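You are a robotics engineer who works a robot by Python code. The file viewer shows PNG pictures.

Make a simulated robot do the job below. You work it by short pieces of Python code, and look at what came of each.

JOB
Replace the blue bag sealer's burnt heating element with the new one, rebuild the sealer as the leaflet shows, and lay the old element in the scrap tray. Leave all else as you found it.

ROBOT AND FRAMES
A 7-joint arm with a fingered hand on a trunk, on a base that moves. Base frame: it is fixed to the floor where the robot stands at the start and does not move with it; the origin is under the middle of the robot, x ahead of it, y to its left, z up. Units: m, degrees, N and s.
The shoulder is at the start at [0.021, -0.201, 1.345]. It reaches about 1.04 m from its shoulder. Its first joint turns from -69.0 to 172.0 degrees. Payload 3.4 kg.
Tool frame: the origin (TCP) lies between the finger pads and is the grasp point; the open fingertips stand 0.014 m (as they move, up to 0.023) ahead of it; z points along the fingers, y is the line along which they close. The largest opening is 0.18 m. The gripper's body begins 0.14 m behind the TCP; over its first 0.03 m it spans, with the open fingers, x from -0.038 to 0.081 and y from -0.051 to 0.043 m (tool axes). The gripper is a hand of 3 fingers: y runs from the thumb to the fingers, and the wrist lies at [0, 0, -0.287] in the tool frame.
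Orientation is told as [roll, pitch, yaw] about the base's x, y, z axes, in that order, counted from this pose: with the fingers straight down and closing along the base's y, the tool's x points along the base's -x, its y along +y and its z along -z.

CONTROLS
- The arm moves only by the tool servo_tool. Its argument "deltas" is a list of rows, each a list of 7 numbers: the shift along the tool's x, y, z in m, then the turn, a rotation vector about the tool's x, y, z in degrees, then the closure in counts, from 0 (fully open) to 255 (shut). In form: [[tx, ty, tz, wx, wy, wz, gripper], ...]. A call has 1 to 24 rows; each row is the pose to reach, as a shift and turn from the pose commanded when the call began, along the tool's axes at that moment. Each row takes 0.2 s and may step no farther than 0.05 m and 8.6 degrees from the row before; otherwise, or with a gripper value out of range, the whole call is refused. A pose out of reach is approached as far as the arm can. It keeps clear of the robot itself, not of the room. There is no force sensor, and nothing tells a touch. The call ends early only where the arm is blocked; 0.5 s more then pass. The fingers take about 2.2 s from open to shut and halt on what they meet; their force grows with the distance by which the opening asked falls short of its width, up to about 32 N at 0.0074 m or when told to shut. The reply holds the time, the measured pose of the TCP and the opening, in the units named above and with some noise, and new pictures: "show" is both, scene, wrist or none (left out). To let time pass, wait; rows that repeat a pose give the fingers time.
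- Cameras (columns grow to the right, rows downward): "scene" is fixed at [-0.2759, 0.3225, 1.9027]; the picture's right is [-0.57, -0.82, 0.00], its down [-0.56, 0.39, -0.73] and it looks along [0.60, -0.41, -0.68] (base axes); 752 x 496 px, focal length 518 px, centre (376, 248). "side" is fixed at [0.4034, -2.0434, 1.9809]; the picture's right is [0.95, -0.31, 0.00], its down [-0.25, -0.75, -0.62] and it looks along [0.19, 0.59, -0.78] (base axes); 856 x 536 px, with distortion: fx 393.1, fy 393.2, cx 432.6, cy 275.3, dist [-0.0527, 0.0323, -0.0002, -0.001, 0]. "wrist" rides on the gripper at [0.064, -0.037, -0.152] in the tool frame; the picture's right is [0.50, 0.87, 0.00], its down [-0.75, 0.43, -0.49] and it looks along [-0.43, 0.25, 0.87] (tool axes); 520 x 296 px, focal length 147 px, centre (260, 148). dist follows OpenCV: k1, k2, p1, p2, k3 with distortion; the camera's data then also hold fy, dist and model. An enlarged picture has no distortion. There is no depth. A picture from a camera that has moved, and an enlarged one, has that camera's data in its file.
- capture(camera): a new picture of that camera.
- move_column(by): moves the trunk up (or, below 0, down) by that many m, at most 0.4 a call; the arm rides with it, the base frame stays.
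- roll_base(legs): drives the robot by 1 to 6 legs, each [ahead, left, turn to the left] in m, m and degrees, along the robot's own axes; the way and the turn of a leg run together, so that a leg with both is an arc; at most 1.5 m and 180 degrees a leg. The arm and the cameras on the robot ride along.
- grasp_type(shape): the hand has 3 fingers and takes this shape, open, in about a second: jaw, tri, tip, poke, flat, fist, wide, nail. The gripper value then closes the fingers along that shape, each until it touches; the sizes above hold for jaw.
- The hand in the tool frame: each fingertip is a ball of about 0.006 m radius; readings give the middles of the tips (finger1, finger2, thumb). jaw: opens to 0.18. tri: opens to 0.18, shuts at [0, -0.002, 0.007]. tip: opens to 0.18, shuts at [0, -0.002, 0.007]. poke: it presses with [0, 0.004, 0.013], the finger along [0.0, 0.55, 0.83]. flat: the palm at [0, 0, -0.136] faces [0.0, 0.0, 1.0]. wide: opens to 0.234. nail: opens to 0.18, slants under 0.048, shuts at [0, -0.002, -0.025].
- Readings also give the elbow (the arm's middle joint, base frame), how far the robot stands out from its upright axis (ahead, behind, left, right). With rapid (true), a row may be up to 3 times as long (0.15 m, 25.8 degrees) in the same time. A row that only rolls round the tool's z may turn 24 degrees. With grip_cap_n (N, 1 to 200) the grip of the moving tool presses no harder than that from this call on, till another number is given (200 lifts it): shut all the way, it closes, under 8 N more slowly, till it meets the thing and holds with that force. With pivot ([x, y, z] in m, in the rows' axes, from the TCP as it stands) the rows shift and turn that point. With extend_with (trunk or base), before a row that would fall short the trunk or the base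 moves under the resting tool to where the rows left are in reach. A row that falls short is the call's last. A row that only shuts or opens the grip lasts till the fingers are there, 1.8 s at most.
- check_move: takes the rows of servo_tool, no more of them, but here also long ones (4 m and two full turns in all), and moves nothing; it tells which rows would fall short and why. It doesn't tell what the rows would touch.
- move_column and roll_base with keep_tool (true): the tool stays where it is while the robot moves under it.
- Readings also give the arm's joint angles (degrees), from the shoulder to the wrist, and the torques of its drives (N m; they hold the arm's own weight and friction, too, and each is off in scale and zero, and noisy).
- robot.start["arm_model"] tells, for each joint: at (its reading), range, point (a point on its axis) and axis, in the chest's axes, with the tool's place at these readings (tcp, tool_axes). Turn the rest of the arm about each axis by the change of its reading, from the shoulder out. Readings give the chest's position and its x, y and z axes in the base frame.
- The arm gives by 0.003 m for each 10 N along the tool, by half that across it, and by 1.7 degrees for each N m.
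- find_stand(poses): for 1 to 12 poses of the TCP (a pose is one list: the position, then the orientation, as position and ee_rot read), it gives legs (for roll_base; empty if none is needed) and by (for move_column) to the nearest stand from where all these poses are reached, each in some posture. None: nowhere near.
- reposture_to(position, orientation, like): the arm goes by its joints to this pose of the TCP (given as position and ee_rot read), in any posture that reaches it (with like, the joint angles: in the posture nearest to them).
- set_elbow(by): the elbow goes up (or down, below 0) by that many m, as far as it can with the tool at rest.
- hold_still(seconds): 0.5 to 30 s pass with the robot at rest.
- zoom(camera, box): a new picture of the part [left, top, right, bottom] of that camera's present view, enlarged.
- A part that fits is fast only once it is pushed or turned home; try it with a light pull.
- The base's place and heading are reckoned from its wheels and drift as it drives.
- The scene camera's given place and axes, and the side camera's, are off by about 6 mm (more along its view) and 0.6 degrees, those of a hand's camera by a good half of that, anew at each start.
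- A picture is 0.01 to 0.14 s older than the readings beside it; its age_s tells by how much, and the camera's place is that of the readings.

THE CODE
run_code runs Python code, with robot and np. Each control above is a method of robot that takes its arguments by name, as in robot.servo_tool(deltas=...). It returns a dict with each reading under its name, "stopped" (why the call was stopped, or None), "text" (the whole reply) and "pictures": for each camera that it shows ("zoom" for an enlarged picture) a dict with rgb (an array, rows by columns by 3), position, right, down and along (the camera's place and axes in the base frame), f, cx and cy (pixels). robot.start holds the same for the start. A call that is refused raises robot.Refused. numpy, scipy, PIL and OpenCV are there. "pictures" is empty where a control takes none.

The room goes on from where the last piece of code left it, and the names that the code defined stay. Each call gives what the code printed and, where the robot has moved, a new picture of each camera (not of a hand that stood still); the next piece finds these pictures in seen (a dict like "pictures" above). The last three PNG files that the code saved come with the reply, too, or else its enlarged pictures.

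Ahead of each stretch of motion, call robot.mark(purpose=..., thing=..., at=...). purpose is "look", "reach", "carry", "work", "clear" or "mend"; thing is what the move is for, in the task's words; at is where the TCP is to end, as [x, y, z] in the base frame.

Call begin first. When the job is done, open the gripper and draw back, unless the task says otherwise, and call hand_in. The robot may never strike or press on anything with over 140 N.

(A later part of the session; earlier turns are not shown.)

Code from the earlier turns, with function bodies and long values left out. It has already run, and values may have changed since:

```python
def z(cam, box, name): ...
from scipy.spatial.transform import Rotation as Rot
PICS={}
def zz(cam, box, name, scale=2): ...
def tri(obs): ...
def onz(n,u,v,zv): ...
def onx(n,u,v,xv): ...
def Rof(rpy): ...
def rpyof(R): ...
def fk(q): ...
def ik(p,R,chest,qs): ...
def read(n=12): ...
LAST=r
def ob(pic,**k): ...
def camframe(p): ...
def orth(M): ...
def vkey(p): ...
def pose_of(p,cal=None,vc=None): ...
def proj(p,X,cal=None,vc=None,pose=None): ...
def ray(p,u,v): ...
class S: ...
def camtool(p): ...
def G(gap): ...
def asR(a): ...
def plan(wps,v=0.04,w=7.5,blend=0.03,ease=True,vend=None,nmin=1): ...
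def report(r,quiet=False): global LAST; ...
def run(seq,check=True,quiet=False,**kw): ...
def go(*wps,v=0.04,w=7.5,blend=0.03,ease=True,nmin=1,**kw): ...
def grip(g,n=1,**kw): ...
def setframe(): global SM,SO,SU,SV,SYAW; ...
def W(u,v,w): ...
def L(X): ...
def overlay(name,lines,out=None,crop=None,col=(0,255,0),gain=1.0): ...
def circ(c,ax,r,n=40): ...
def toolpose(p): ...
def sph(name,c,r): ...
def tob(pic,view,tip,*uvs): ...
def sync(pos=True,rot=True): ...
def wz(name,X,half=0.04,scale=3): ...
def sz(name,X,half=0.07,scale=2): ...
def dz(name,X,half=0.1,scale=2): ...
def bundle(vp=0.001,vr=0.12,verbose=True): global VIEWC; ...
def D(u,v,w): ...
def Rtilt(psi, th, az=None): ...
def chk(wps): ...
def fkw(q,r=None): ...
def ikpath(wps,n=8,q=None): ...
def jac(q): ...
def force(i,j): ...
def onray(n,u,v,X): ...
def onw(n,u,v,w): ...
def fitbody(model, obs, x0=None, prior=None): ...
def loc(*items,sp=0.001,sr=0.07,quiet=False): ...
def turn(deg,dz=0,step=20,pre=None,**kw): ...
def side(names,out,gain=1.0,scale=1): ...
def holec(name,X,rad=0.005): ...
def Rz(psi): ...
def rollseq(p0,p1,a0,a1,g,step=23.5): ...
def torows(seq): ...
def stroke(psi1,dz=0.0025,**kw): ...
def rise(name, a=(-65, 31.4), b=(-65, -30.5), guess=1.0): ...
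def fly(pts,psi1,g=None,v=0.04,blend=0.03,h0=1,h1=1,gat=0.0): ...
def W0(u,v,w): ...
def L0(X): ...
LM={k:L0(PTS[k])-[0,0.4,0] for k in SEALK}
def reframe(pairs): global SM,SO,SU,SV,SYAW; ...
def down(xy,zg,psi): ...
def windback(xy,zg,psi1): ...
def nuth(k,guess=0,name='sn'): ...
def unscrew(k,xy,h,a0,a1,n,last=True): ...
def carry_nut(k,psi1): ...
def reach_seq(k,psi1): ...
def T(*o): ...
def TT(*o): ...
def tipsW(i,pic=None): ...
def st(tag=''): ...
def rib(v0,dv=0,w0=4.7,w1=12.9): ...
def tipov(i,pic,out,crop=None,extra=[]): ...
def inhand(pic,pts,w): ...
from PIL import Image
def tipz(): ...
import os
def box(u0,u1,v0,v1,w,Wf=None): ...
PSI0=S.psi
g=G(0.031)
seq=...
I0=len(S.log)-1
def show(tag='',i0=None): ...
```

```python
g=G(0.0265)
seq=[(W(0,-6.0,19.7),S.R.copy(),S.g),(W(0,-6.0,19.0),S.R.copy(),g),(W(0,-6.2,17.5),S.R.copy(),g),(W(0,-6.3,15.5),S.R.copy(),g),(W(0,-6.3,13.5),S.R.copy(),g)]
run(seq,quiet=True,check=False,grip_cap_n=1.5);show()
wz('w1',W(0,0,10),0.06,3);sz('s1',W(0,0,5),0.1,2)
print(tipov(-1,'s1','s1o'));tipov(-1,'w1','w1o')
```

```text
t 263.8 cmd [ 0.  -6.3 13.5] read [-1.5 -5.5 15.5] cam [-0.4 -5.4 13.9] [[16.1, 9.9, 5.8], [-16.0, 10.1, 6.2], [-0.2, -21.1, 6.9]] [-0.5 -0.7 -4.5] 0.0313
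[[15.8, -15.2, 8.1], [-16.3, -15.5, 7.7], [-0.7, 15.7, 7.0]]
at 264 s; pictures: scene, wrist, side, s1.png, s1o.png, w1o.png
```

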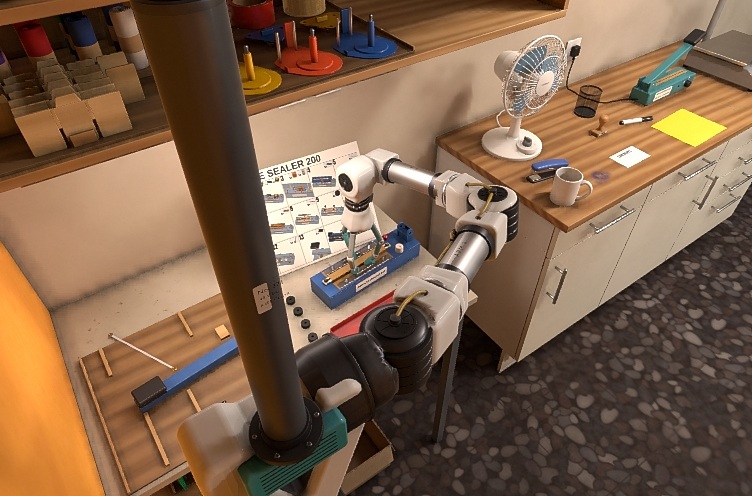

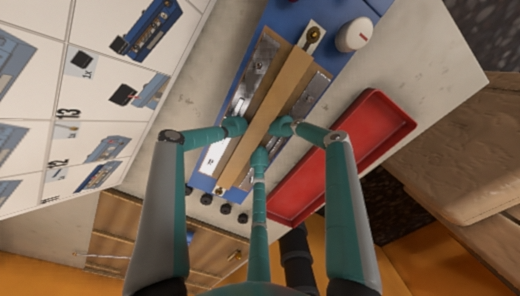

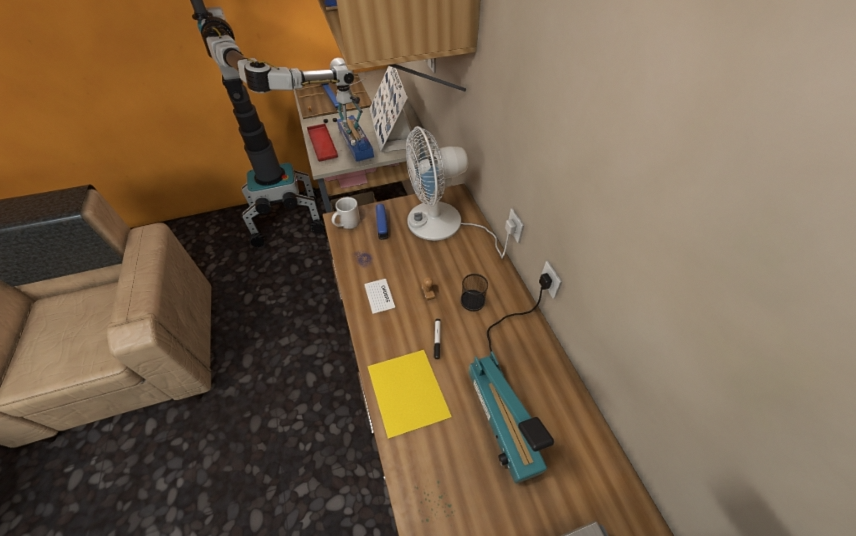

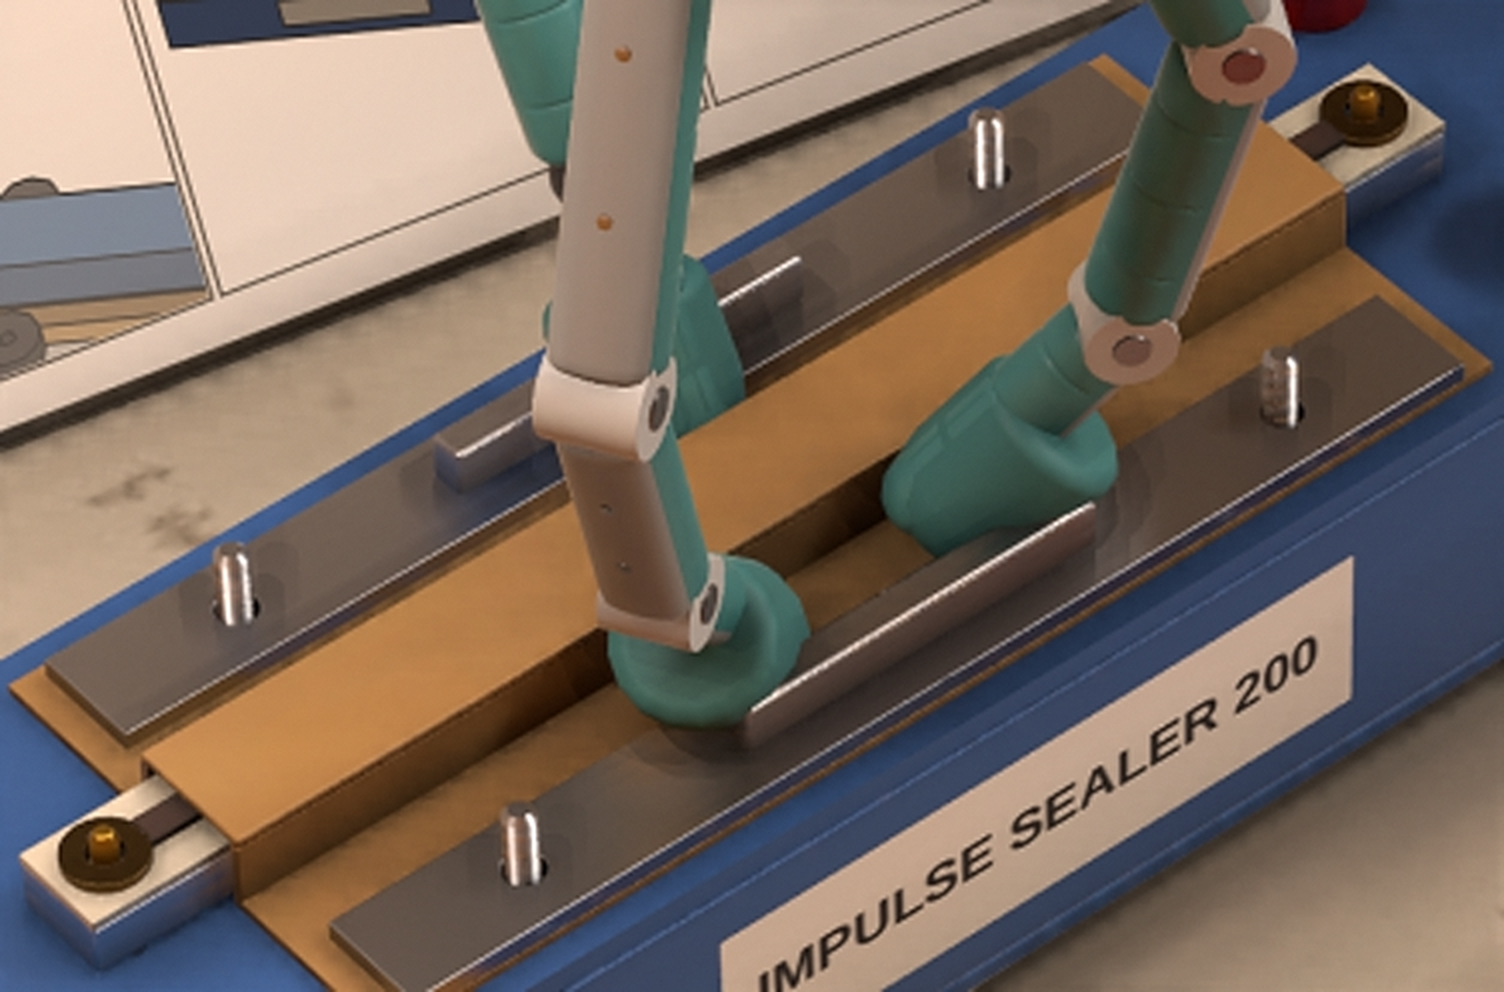

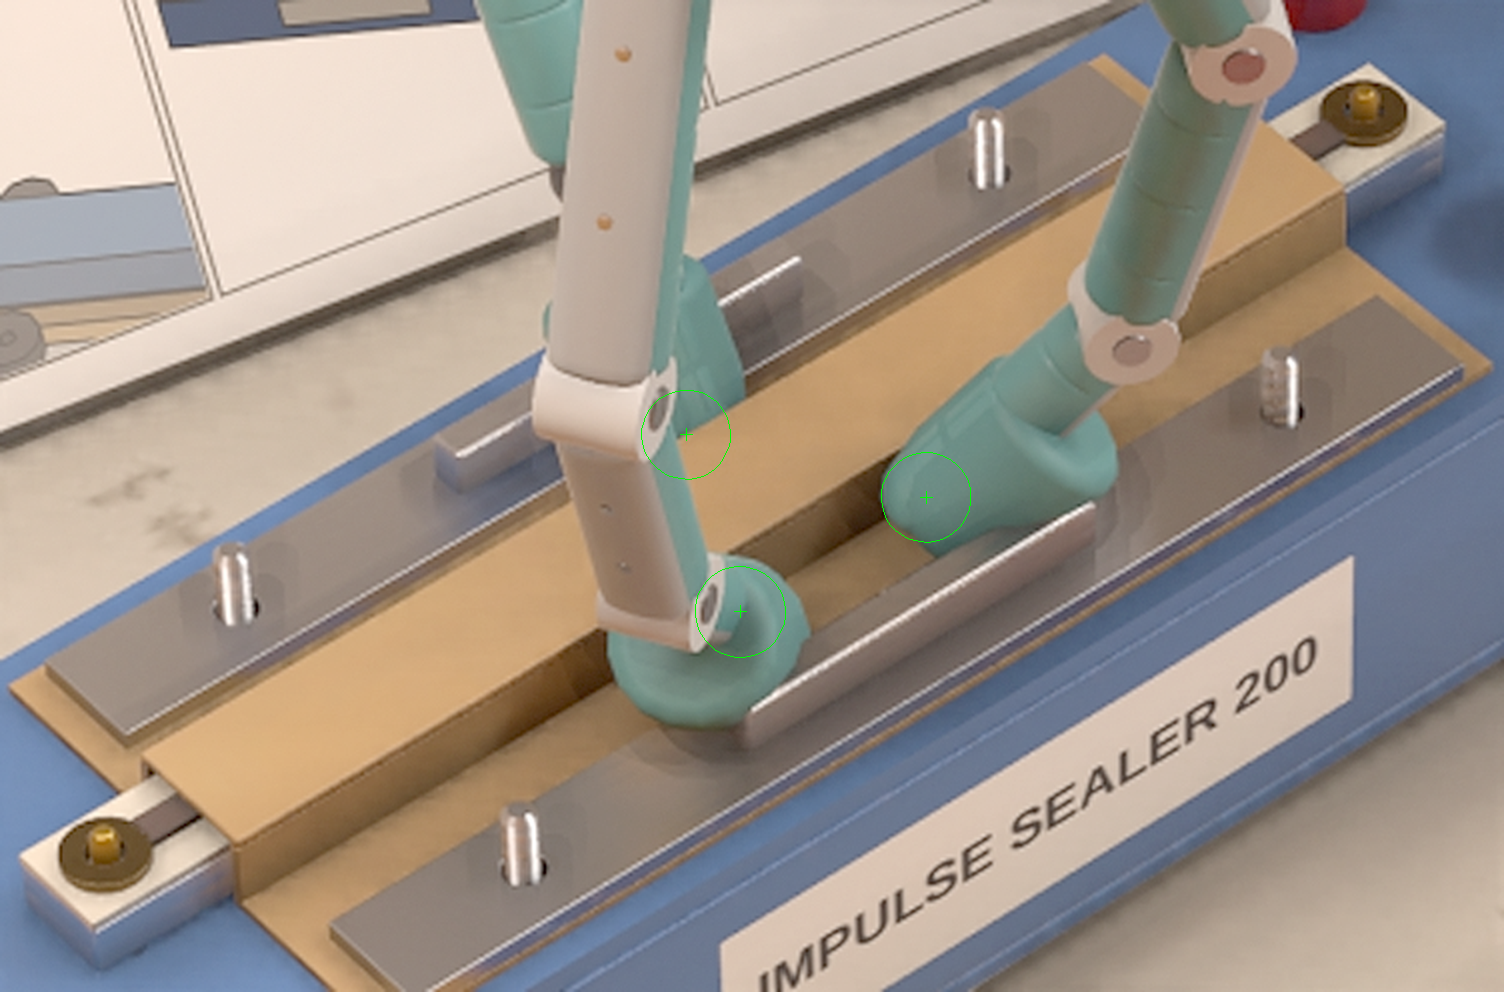

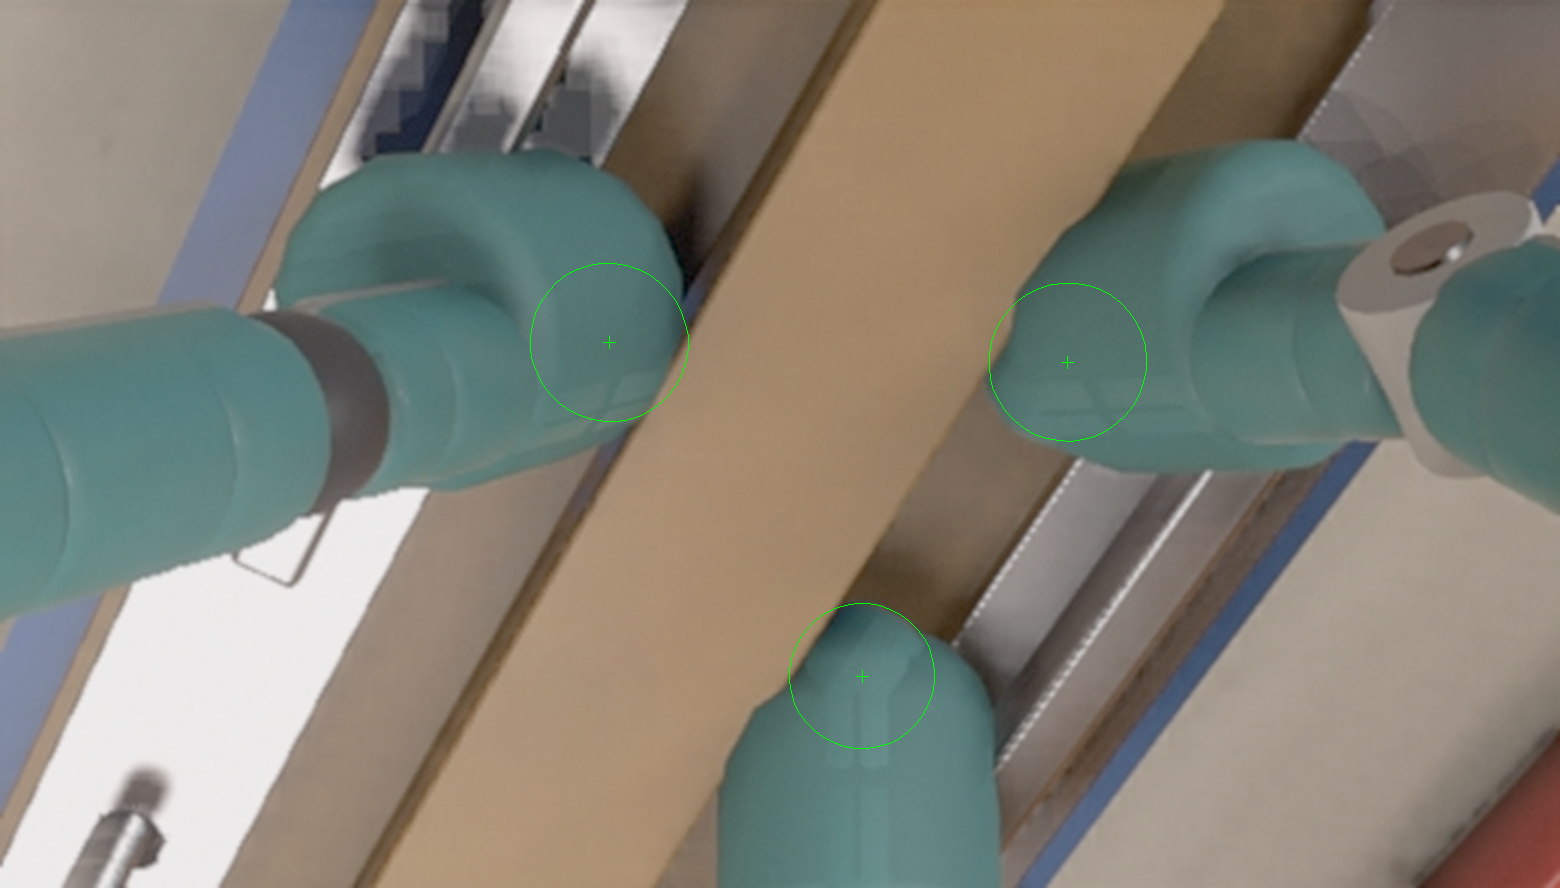

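```python
seq=[(W(0,-6.8,13.0),S.R.copy(),255),(W(0,-7.6,12.3),S.R.copy(),255),(W(0,-8.3,11.8),S.R.copy(),255),(W(0,-8.5,11.5),S.R.copy(),255)]
run(seq,quiet=True,check=False,grip_cap_n=11);show()
wz('w1',W(0,0,10),0.06,3);sz('s1',W(0,0,5),0.1,2)
print(tipov(-1,'s1','s1o'));tipov(-1,'w1','w1o')
```

```text
t 265.1 cmd [-0.  -8.5 11.5] read [-2.1 -4.8 14. ] cam [-0.4 -6.9 15. ] [[9.1, 7.3, 4.5], [-9.1, 7.1, 5.4], [-0.3, -20.5, 6.3]] [-1.2 -1.8 -5.7] 0.0276
[[8.7, -14.1, 10.4], [-9.5, -14.0, 9.6], [-0.8, 13.7, 8.8]]
at 265 s; pictures: scene, wrist, side, s1.png, s1o.png, w1o.png
```

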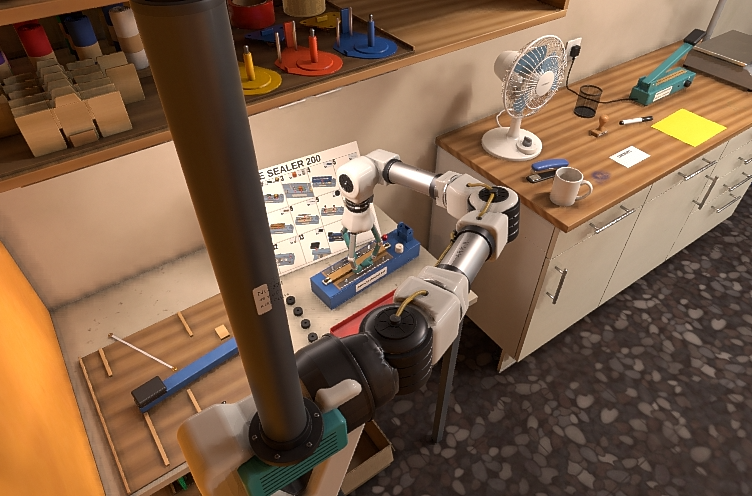

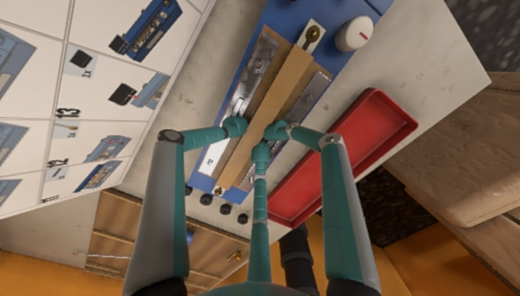

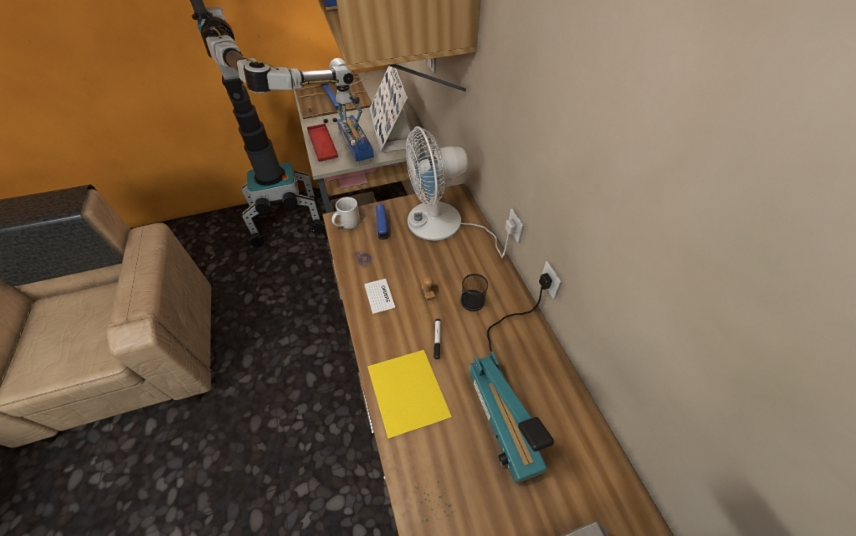

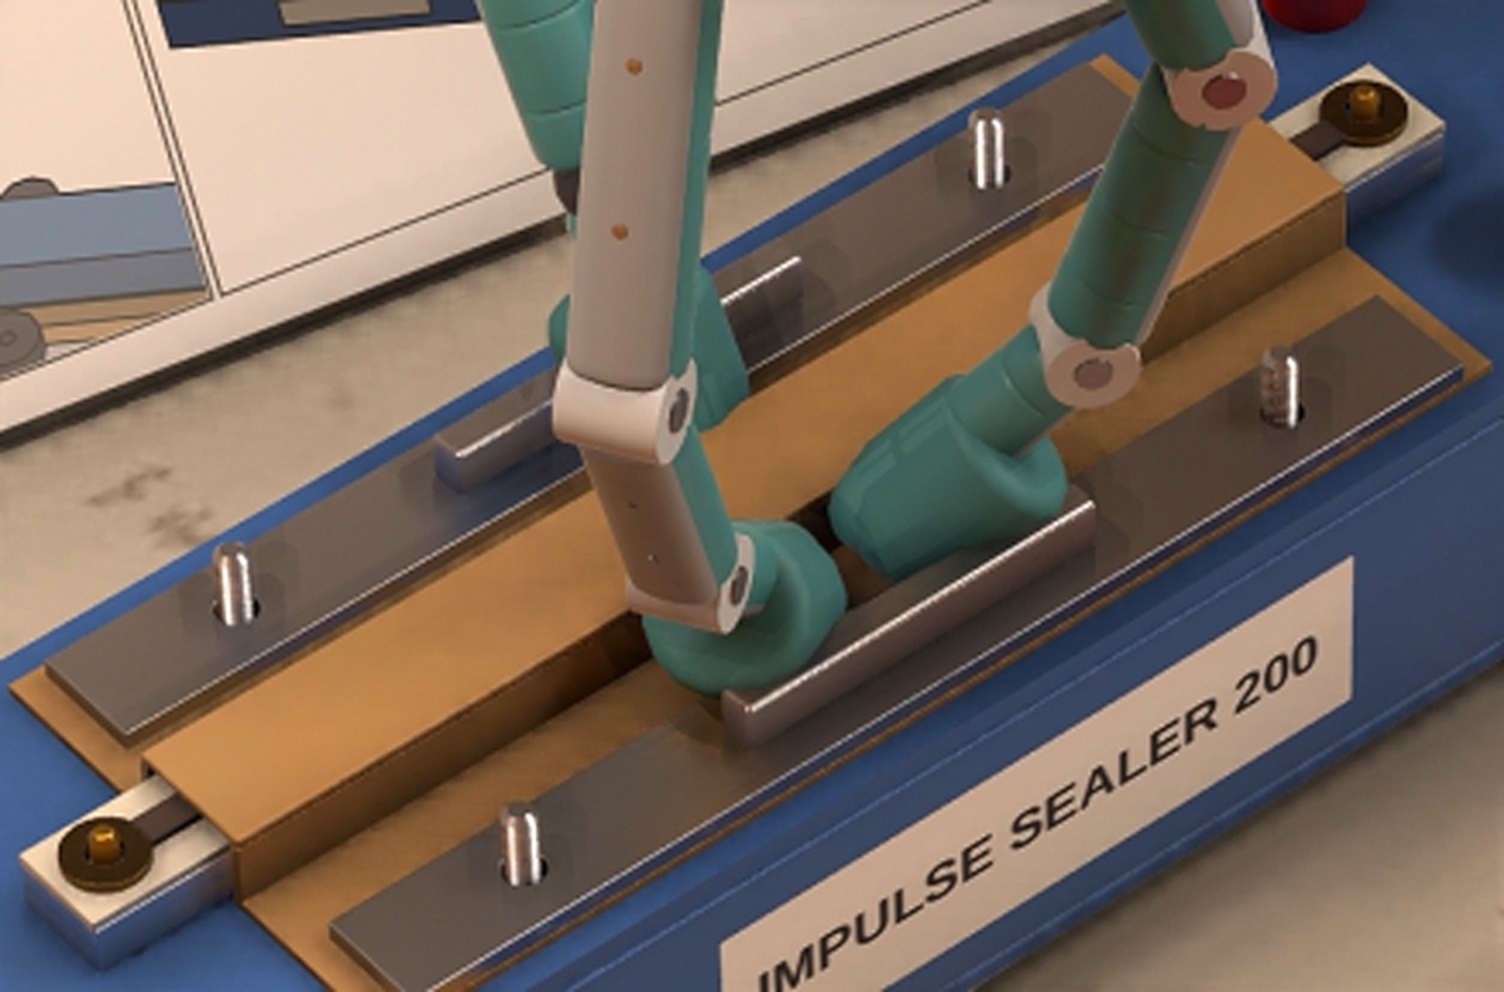

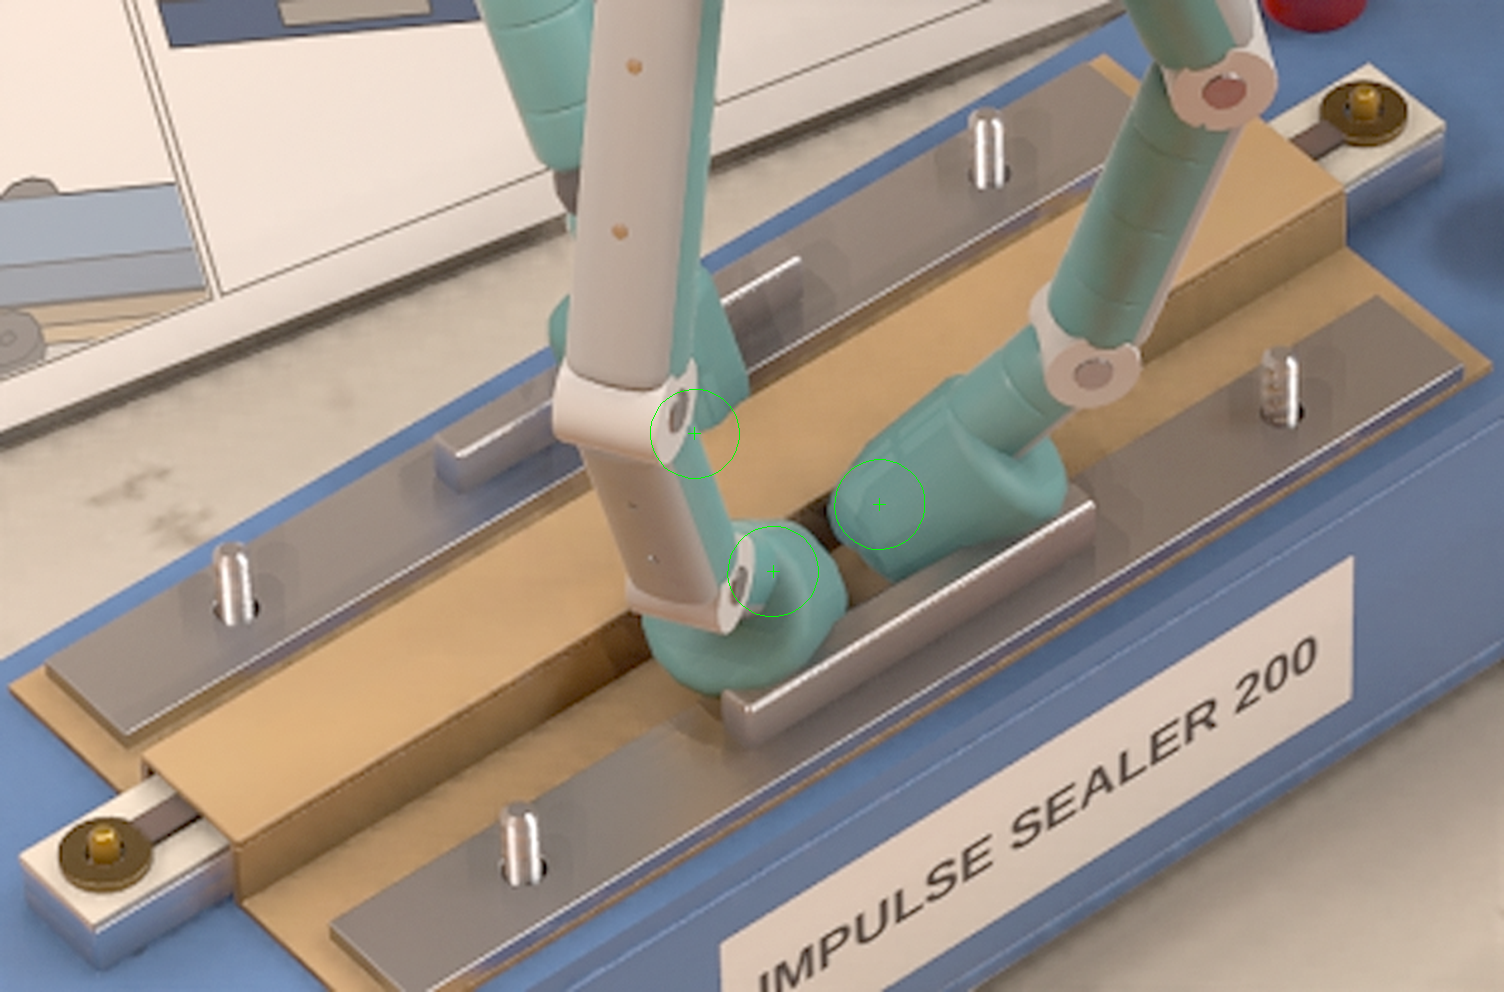

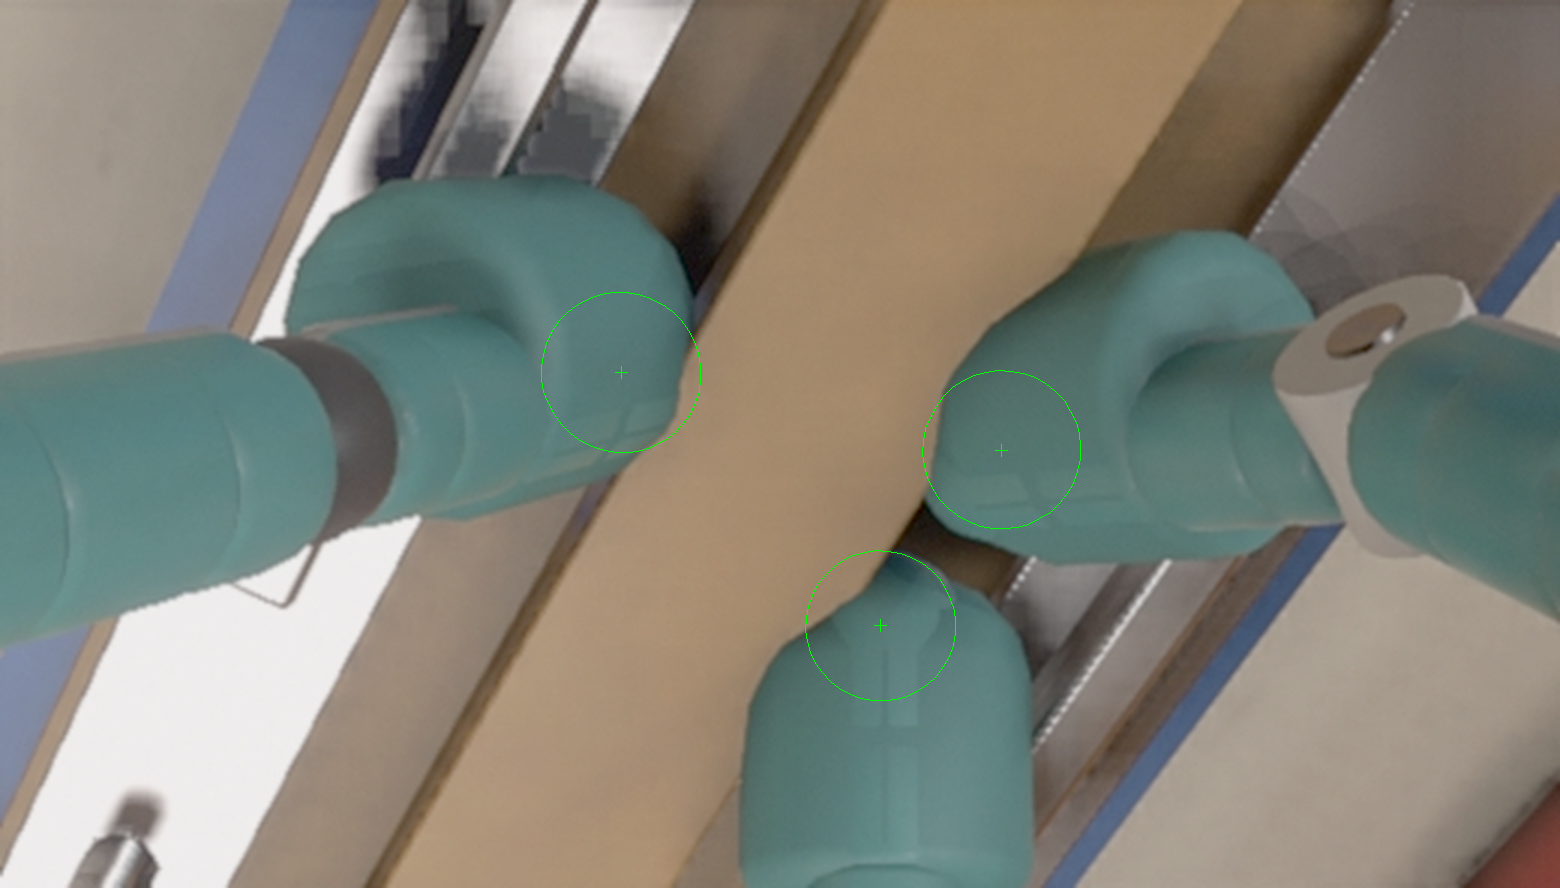

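```python
robot.mark(purpose='carry',thing='cover with the clamp bars',at=[0.44,0.363,0.858])
seq=[(W(0,v,w),S.R.copy(),255) for v,w in ((-7.8,13),(-7.4,14.5),(-7.4,16),(-7.4,18),(-7.4,20.5))]
run(seq,quiet=True,check=False);show()
wz('w1',W(0,0,15),0.13,3);sz('s1',W(0,0,5),0.125,2)
def stackov(pic,x,out,gain=1.5):
    R=Rot.from_rotvec(np.radians(x[3:6])).as_matrix();f=lambda u,v,w:W(*(R@np.array([u,v,w],float)+x[:3]))
    overlay(pic,[box(-95,95,-41,41,1.7,f),box(-95,95,-10.2,10.2,13.3,f),box(-90,90,-40,-22,4.7,f),box(-90,90,22,40,4.7,f),box(-30,30,28,34,12.9,f),box(-30,30,-34,-28,12.9,f)],out,gain=gain)
stackov('s1',np.array([0,0,5.5,0,0,0]),'s1o')
```

```text
t 267.1 cmd [ 0.  -7.4 20.5] read [-2.  -7.1 18.7] cam [-0.9 -7.1 19.6] [[8.6, 4.6, 4.3], [-9.6, 5.8, 5.4], [0.2, -20.3, 5.8]] [0.  0.7 4. ] 0.0257
at 267 s; pictures: scene, wrist, side, w1.png, s1.png, s1o.png
```

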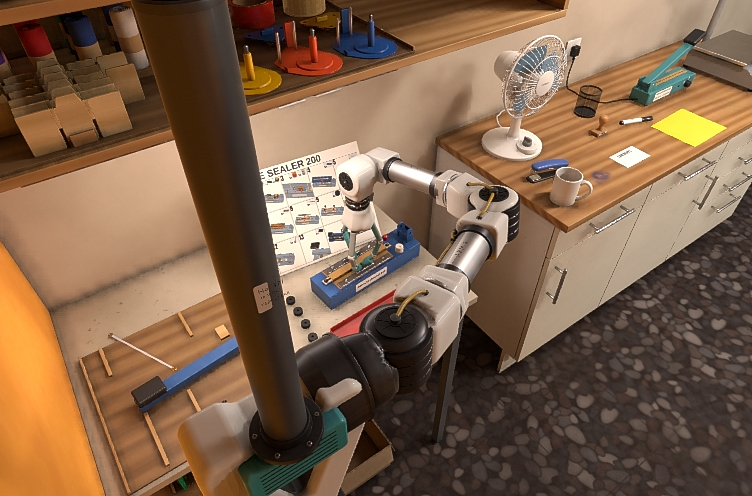

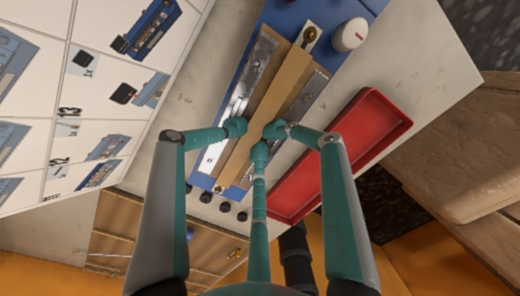

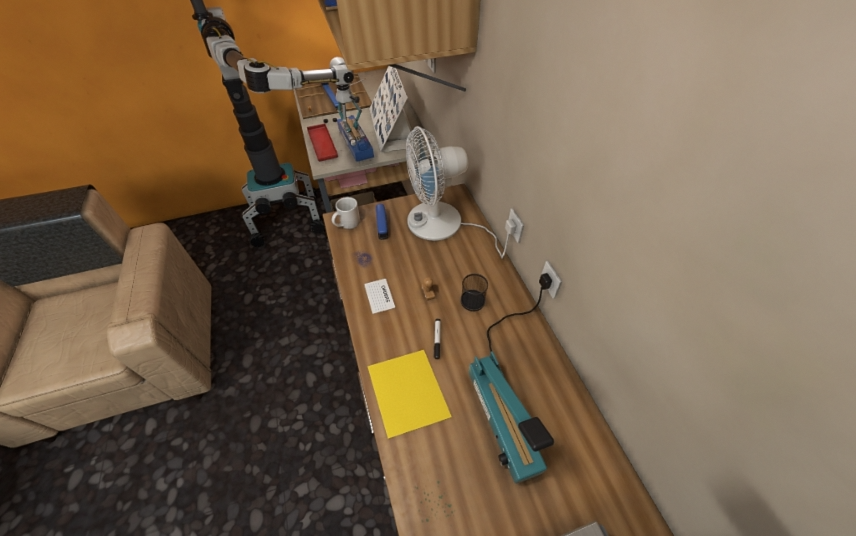

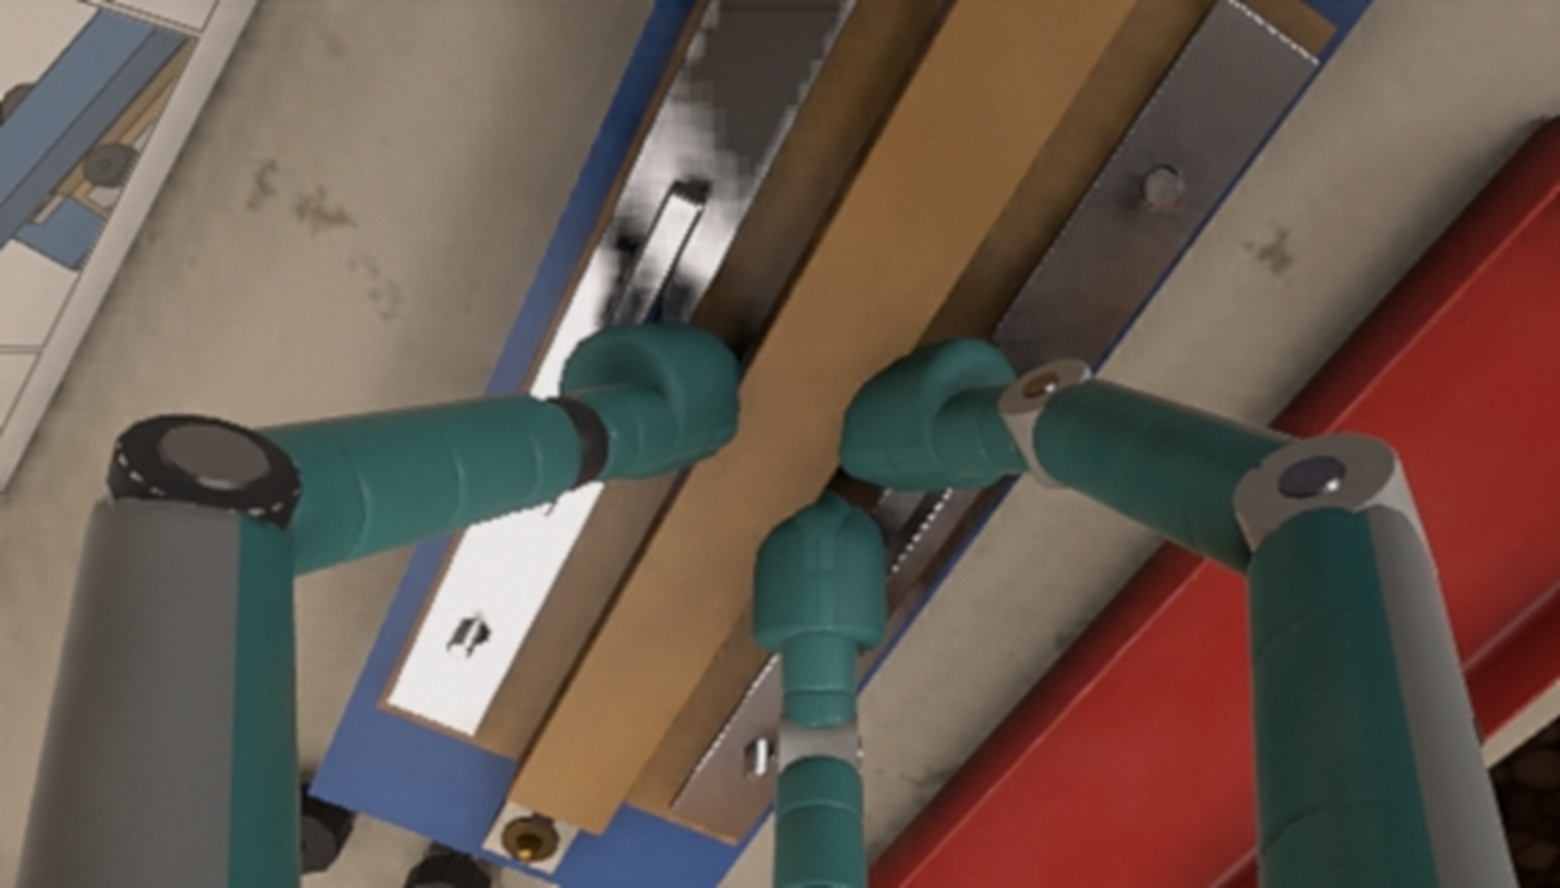

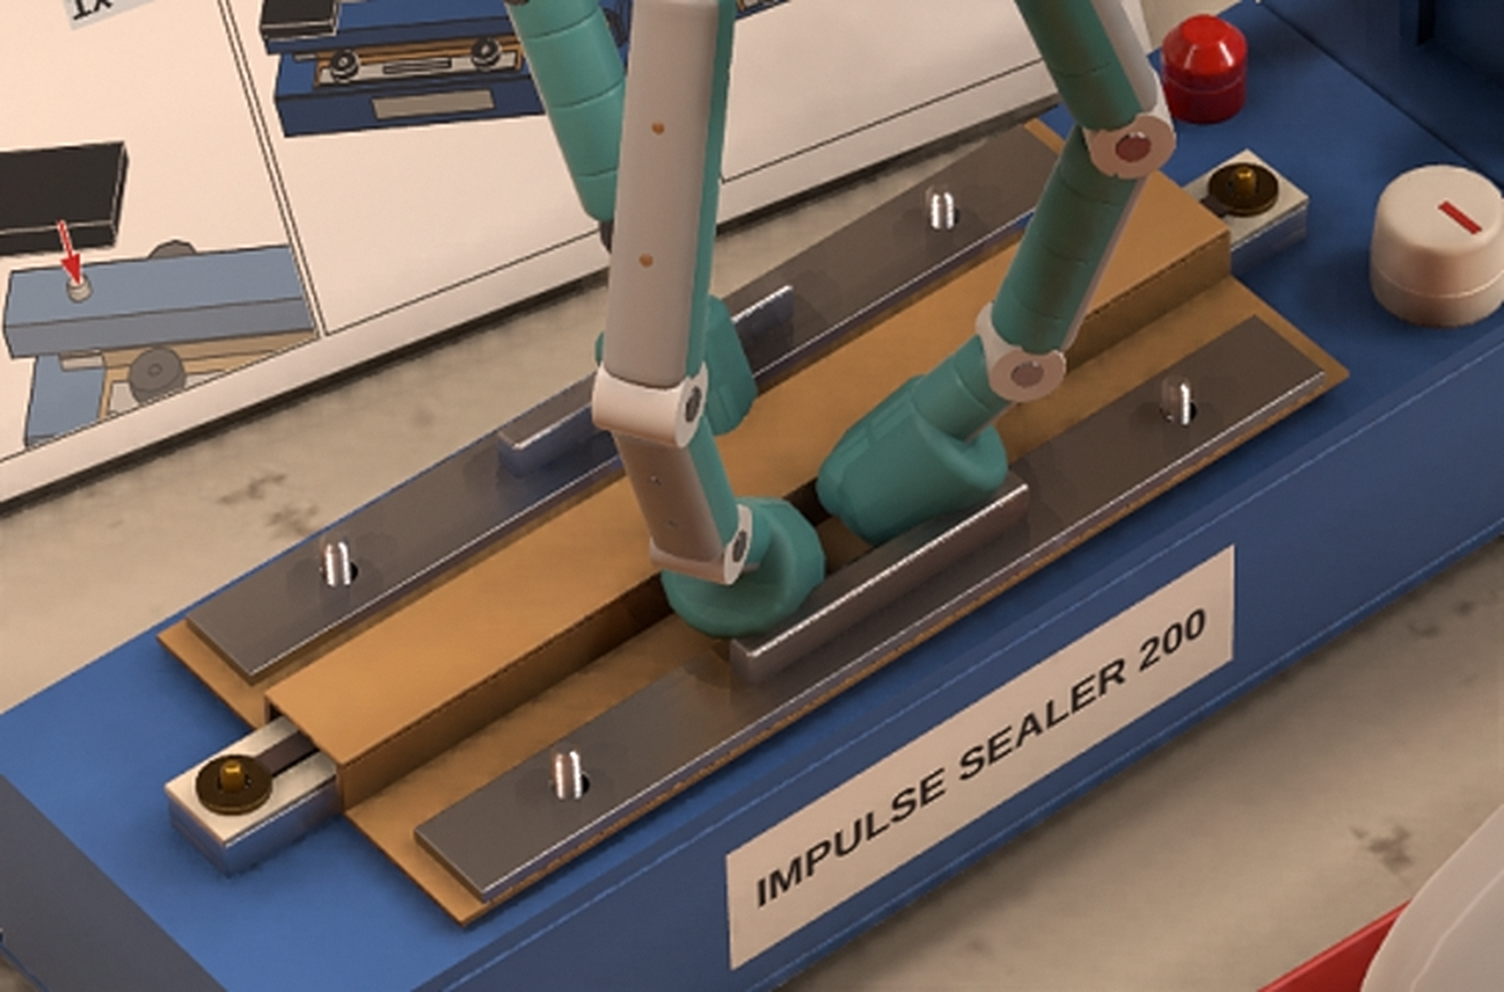

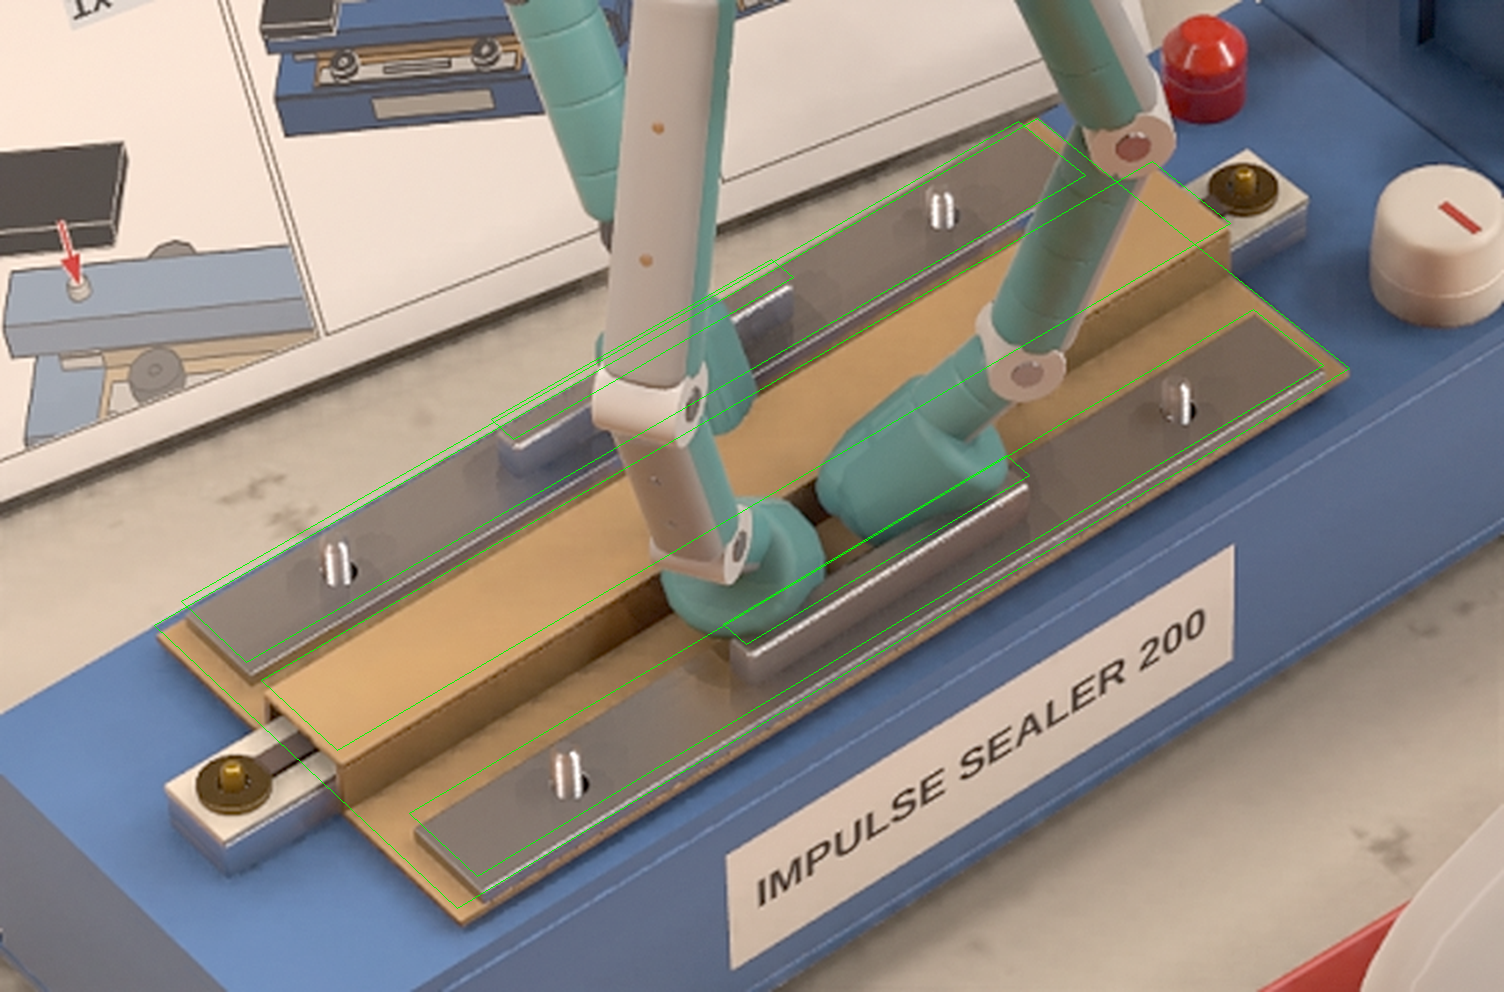

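```python
BOX=[150,20,370,210]
def wfix(name,box=None,scale=3): return zz('wrist',box or [110,30,410,200],name,scale)
wfix('wa');sz('sa',W(0,0,5),0.125,2)
seq=[(W(0,-7.4,w),S.R.copy(),255) for w in (22,24,26,27.5)]
run(seq,quiet=True,check=False);show()
wfix('wb');sz('s1',W(0,0,5),0.125,2)
os.remove('wa.png');os.remove('sa.png')
def blend(a,b,out,scale=3):
    A=PICS[a]['rgb'].mean(2);B=PICS[b]['rgb'].mean(2)
    im=Image.fromarray(np.clip(np.dstack([A,B,B])*1.4,0,255).astype('uint8'));im.resize((im.width*scale,im.height*scale),Image.LANCZOS).save(out+'.png')
blend('wa','wb','wab')
stackov('s1',np.array([0,0,10.3,0,0,0]),'s1o')
```

```text
t 268.3 cmd [ 0.  -7.4 27.5] read [-1.6 -6.2 28.1] cam [ 0.4 -6.9 27.1] [[4.1, 7.0, 4.2], [-3.7, 7.1, 3.8], [-0.5, -16.0, 5.9]] [0.3 0.5 4.2] 0.0218
at 268 s; pictures: scene, wrist, side, s1.png, wab.png, s1o.png
```

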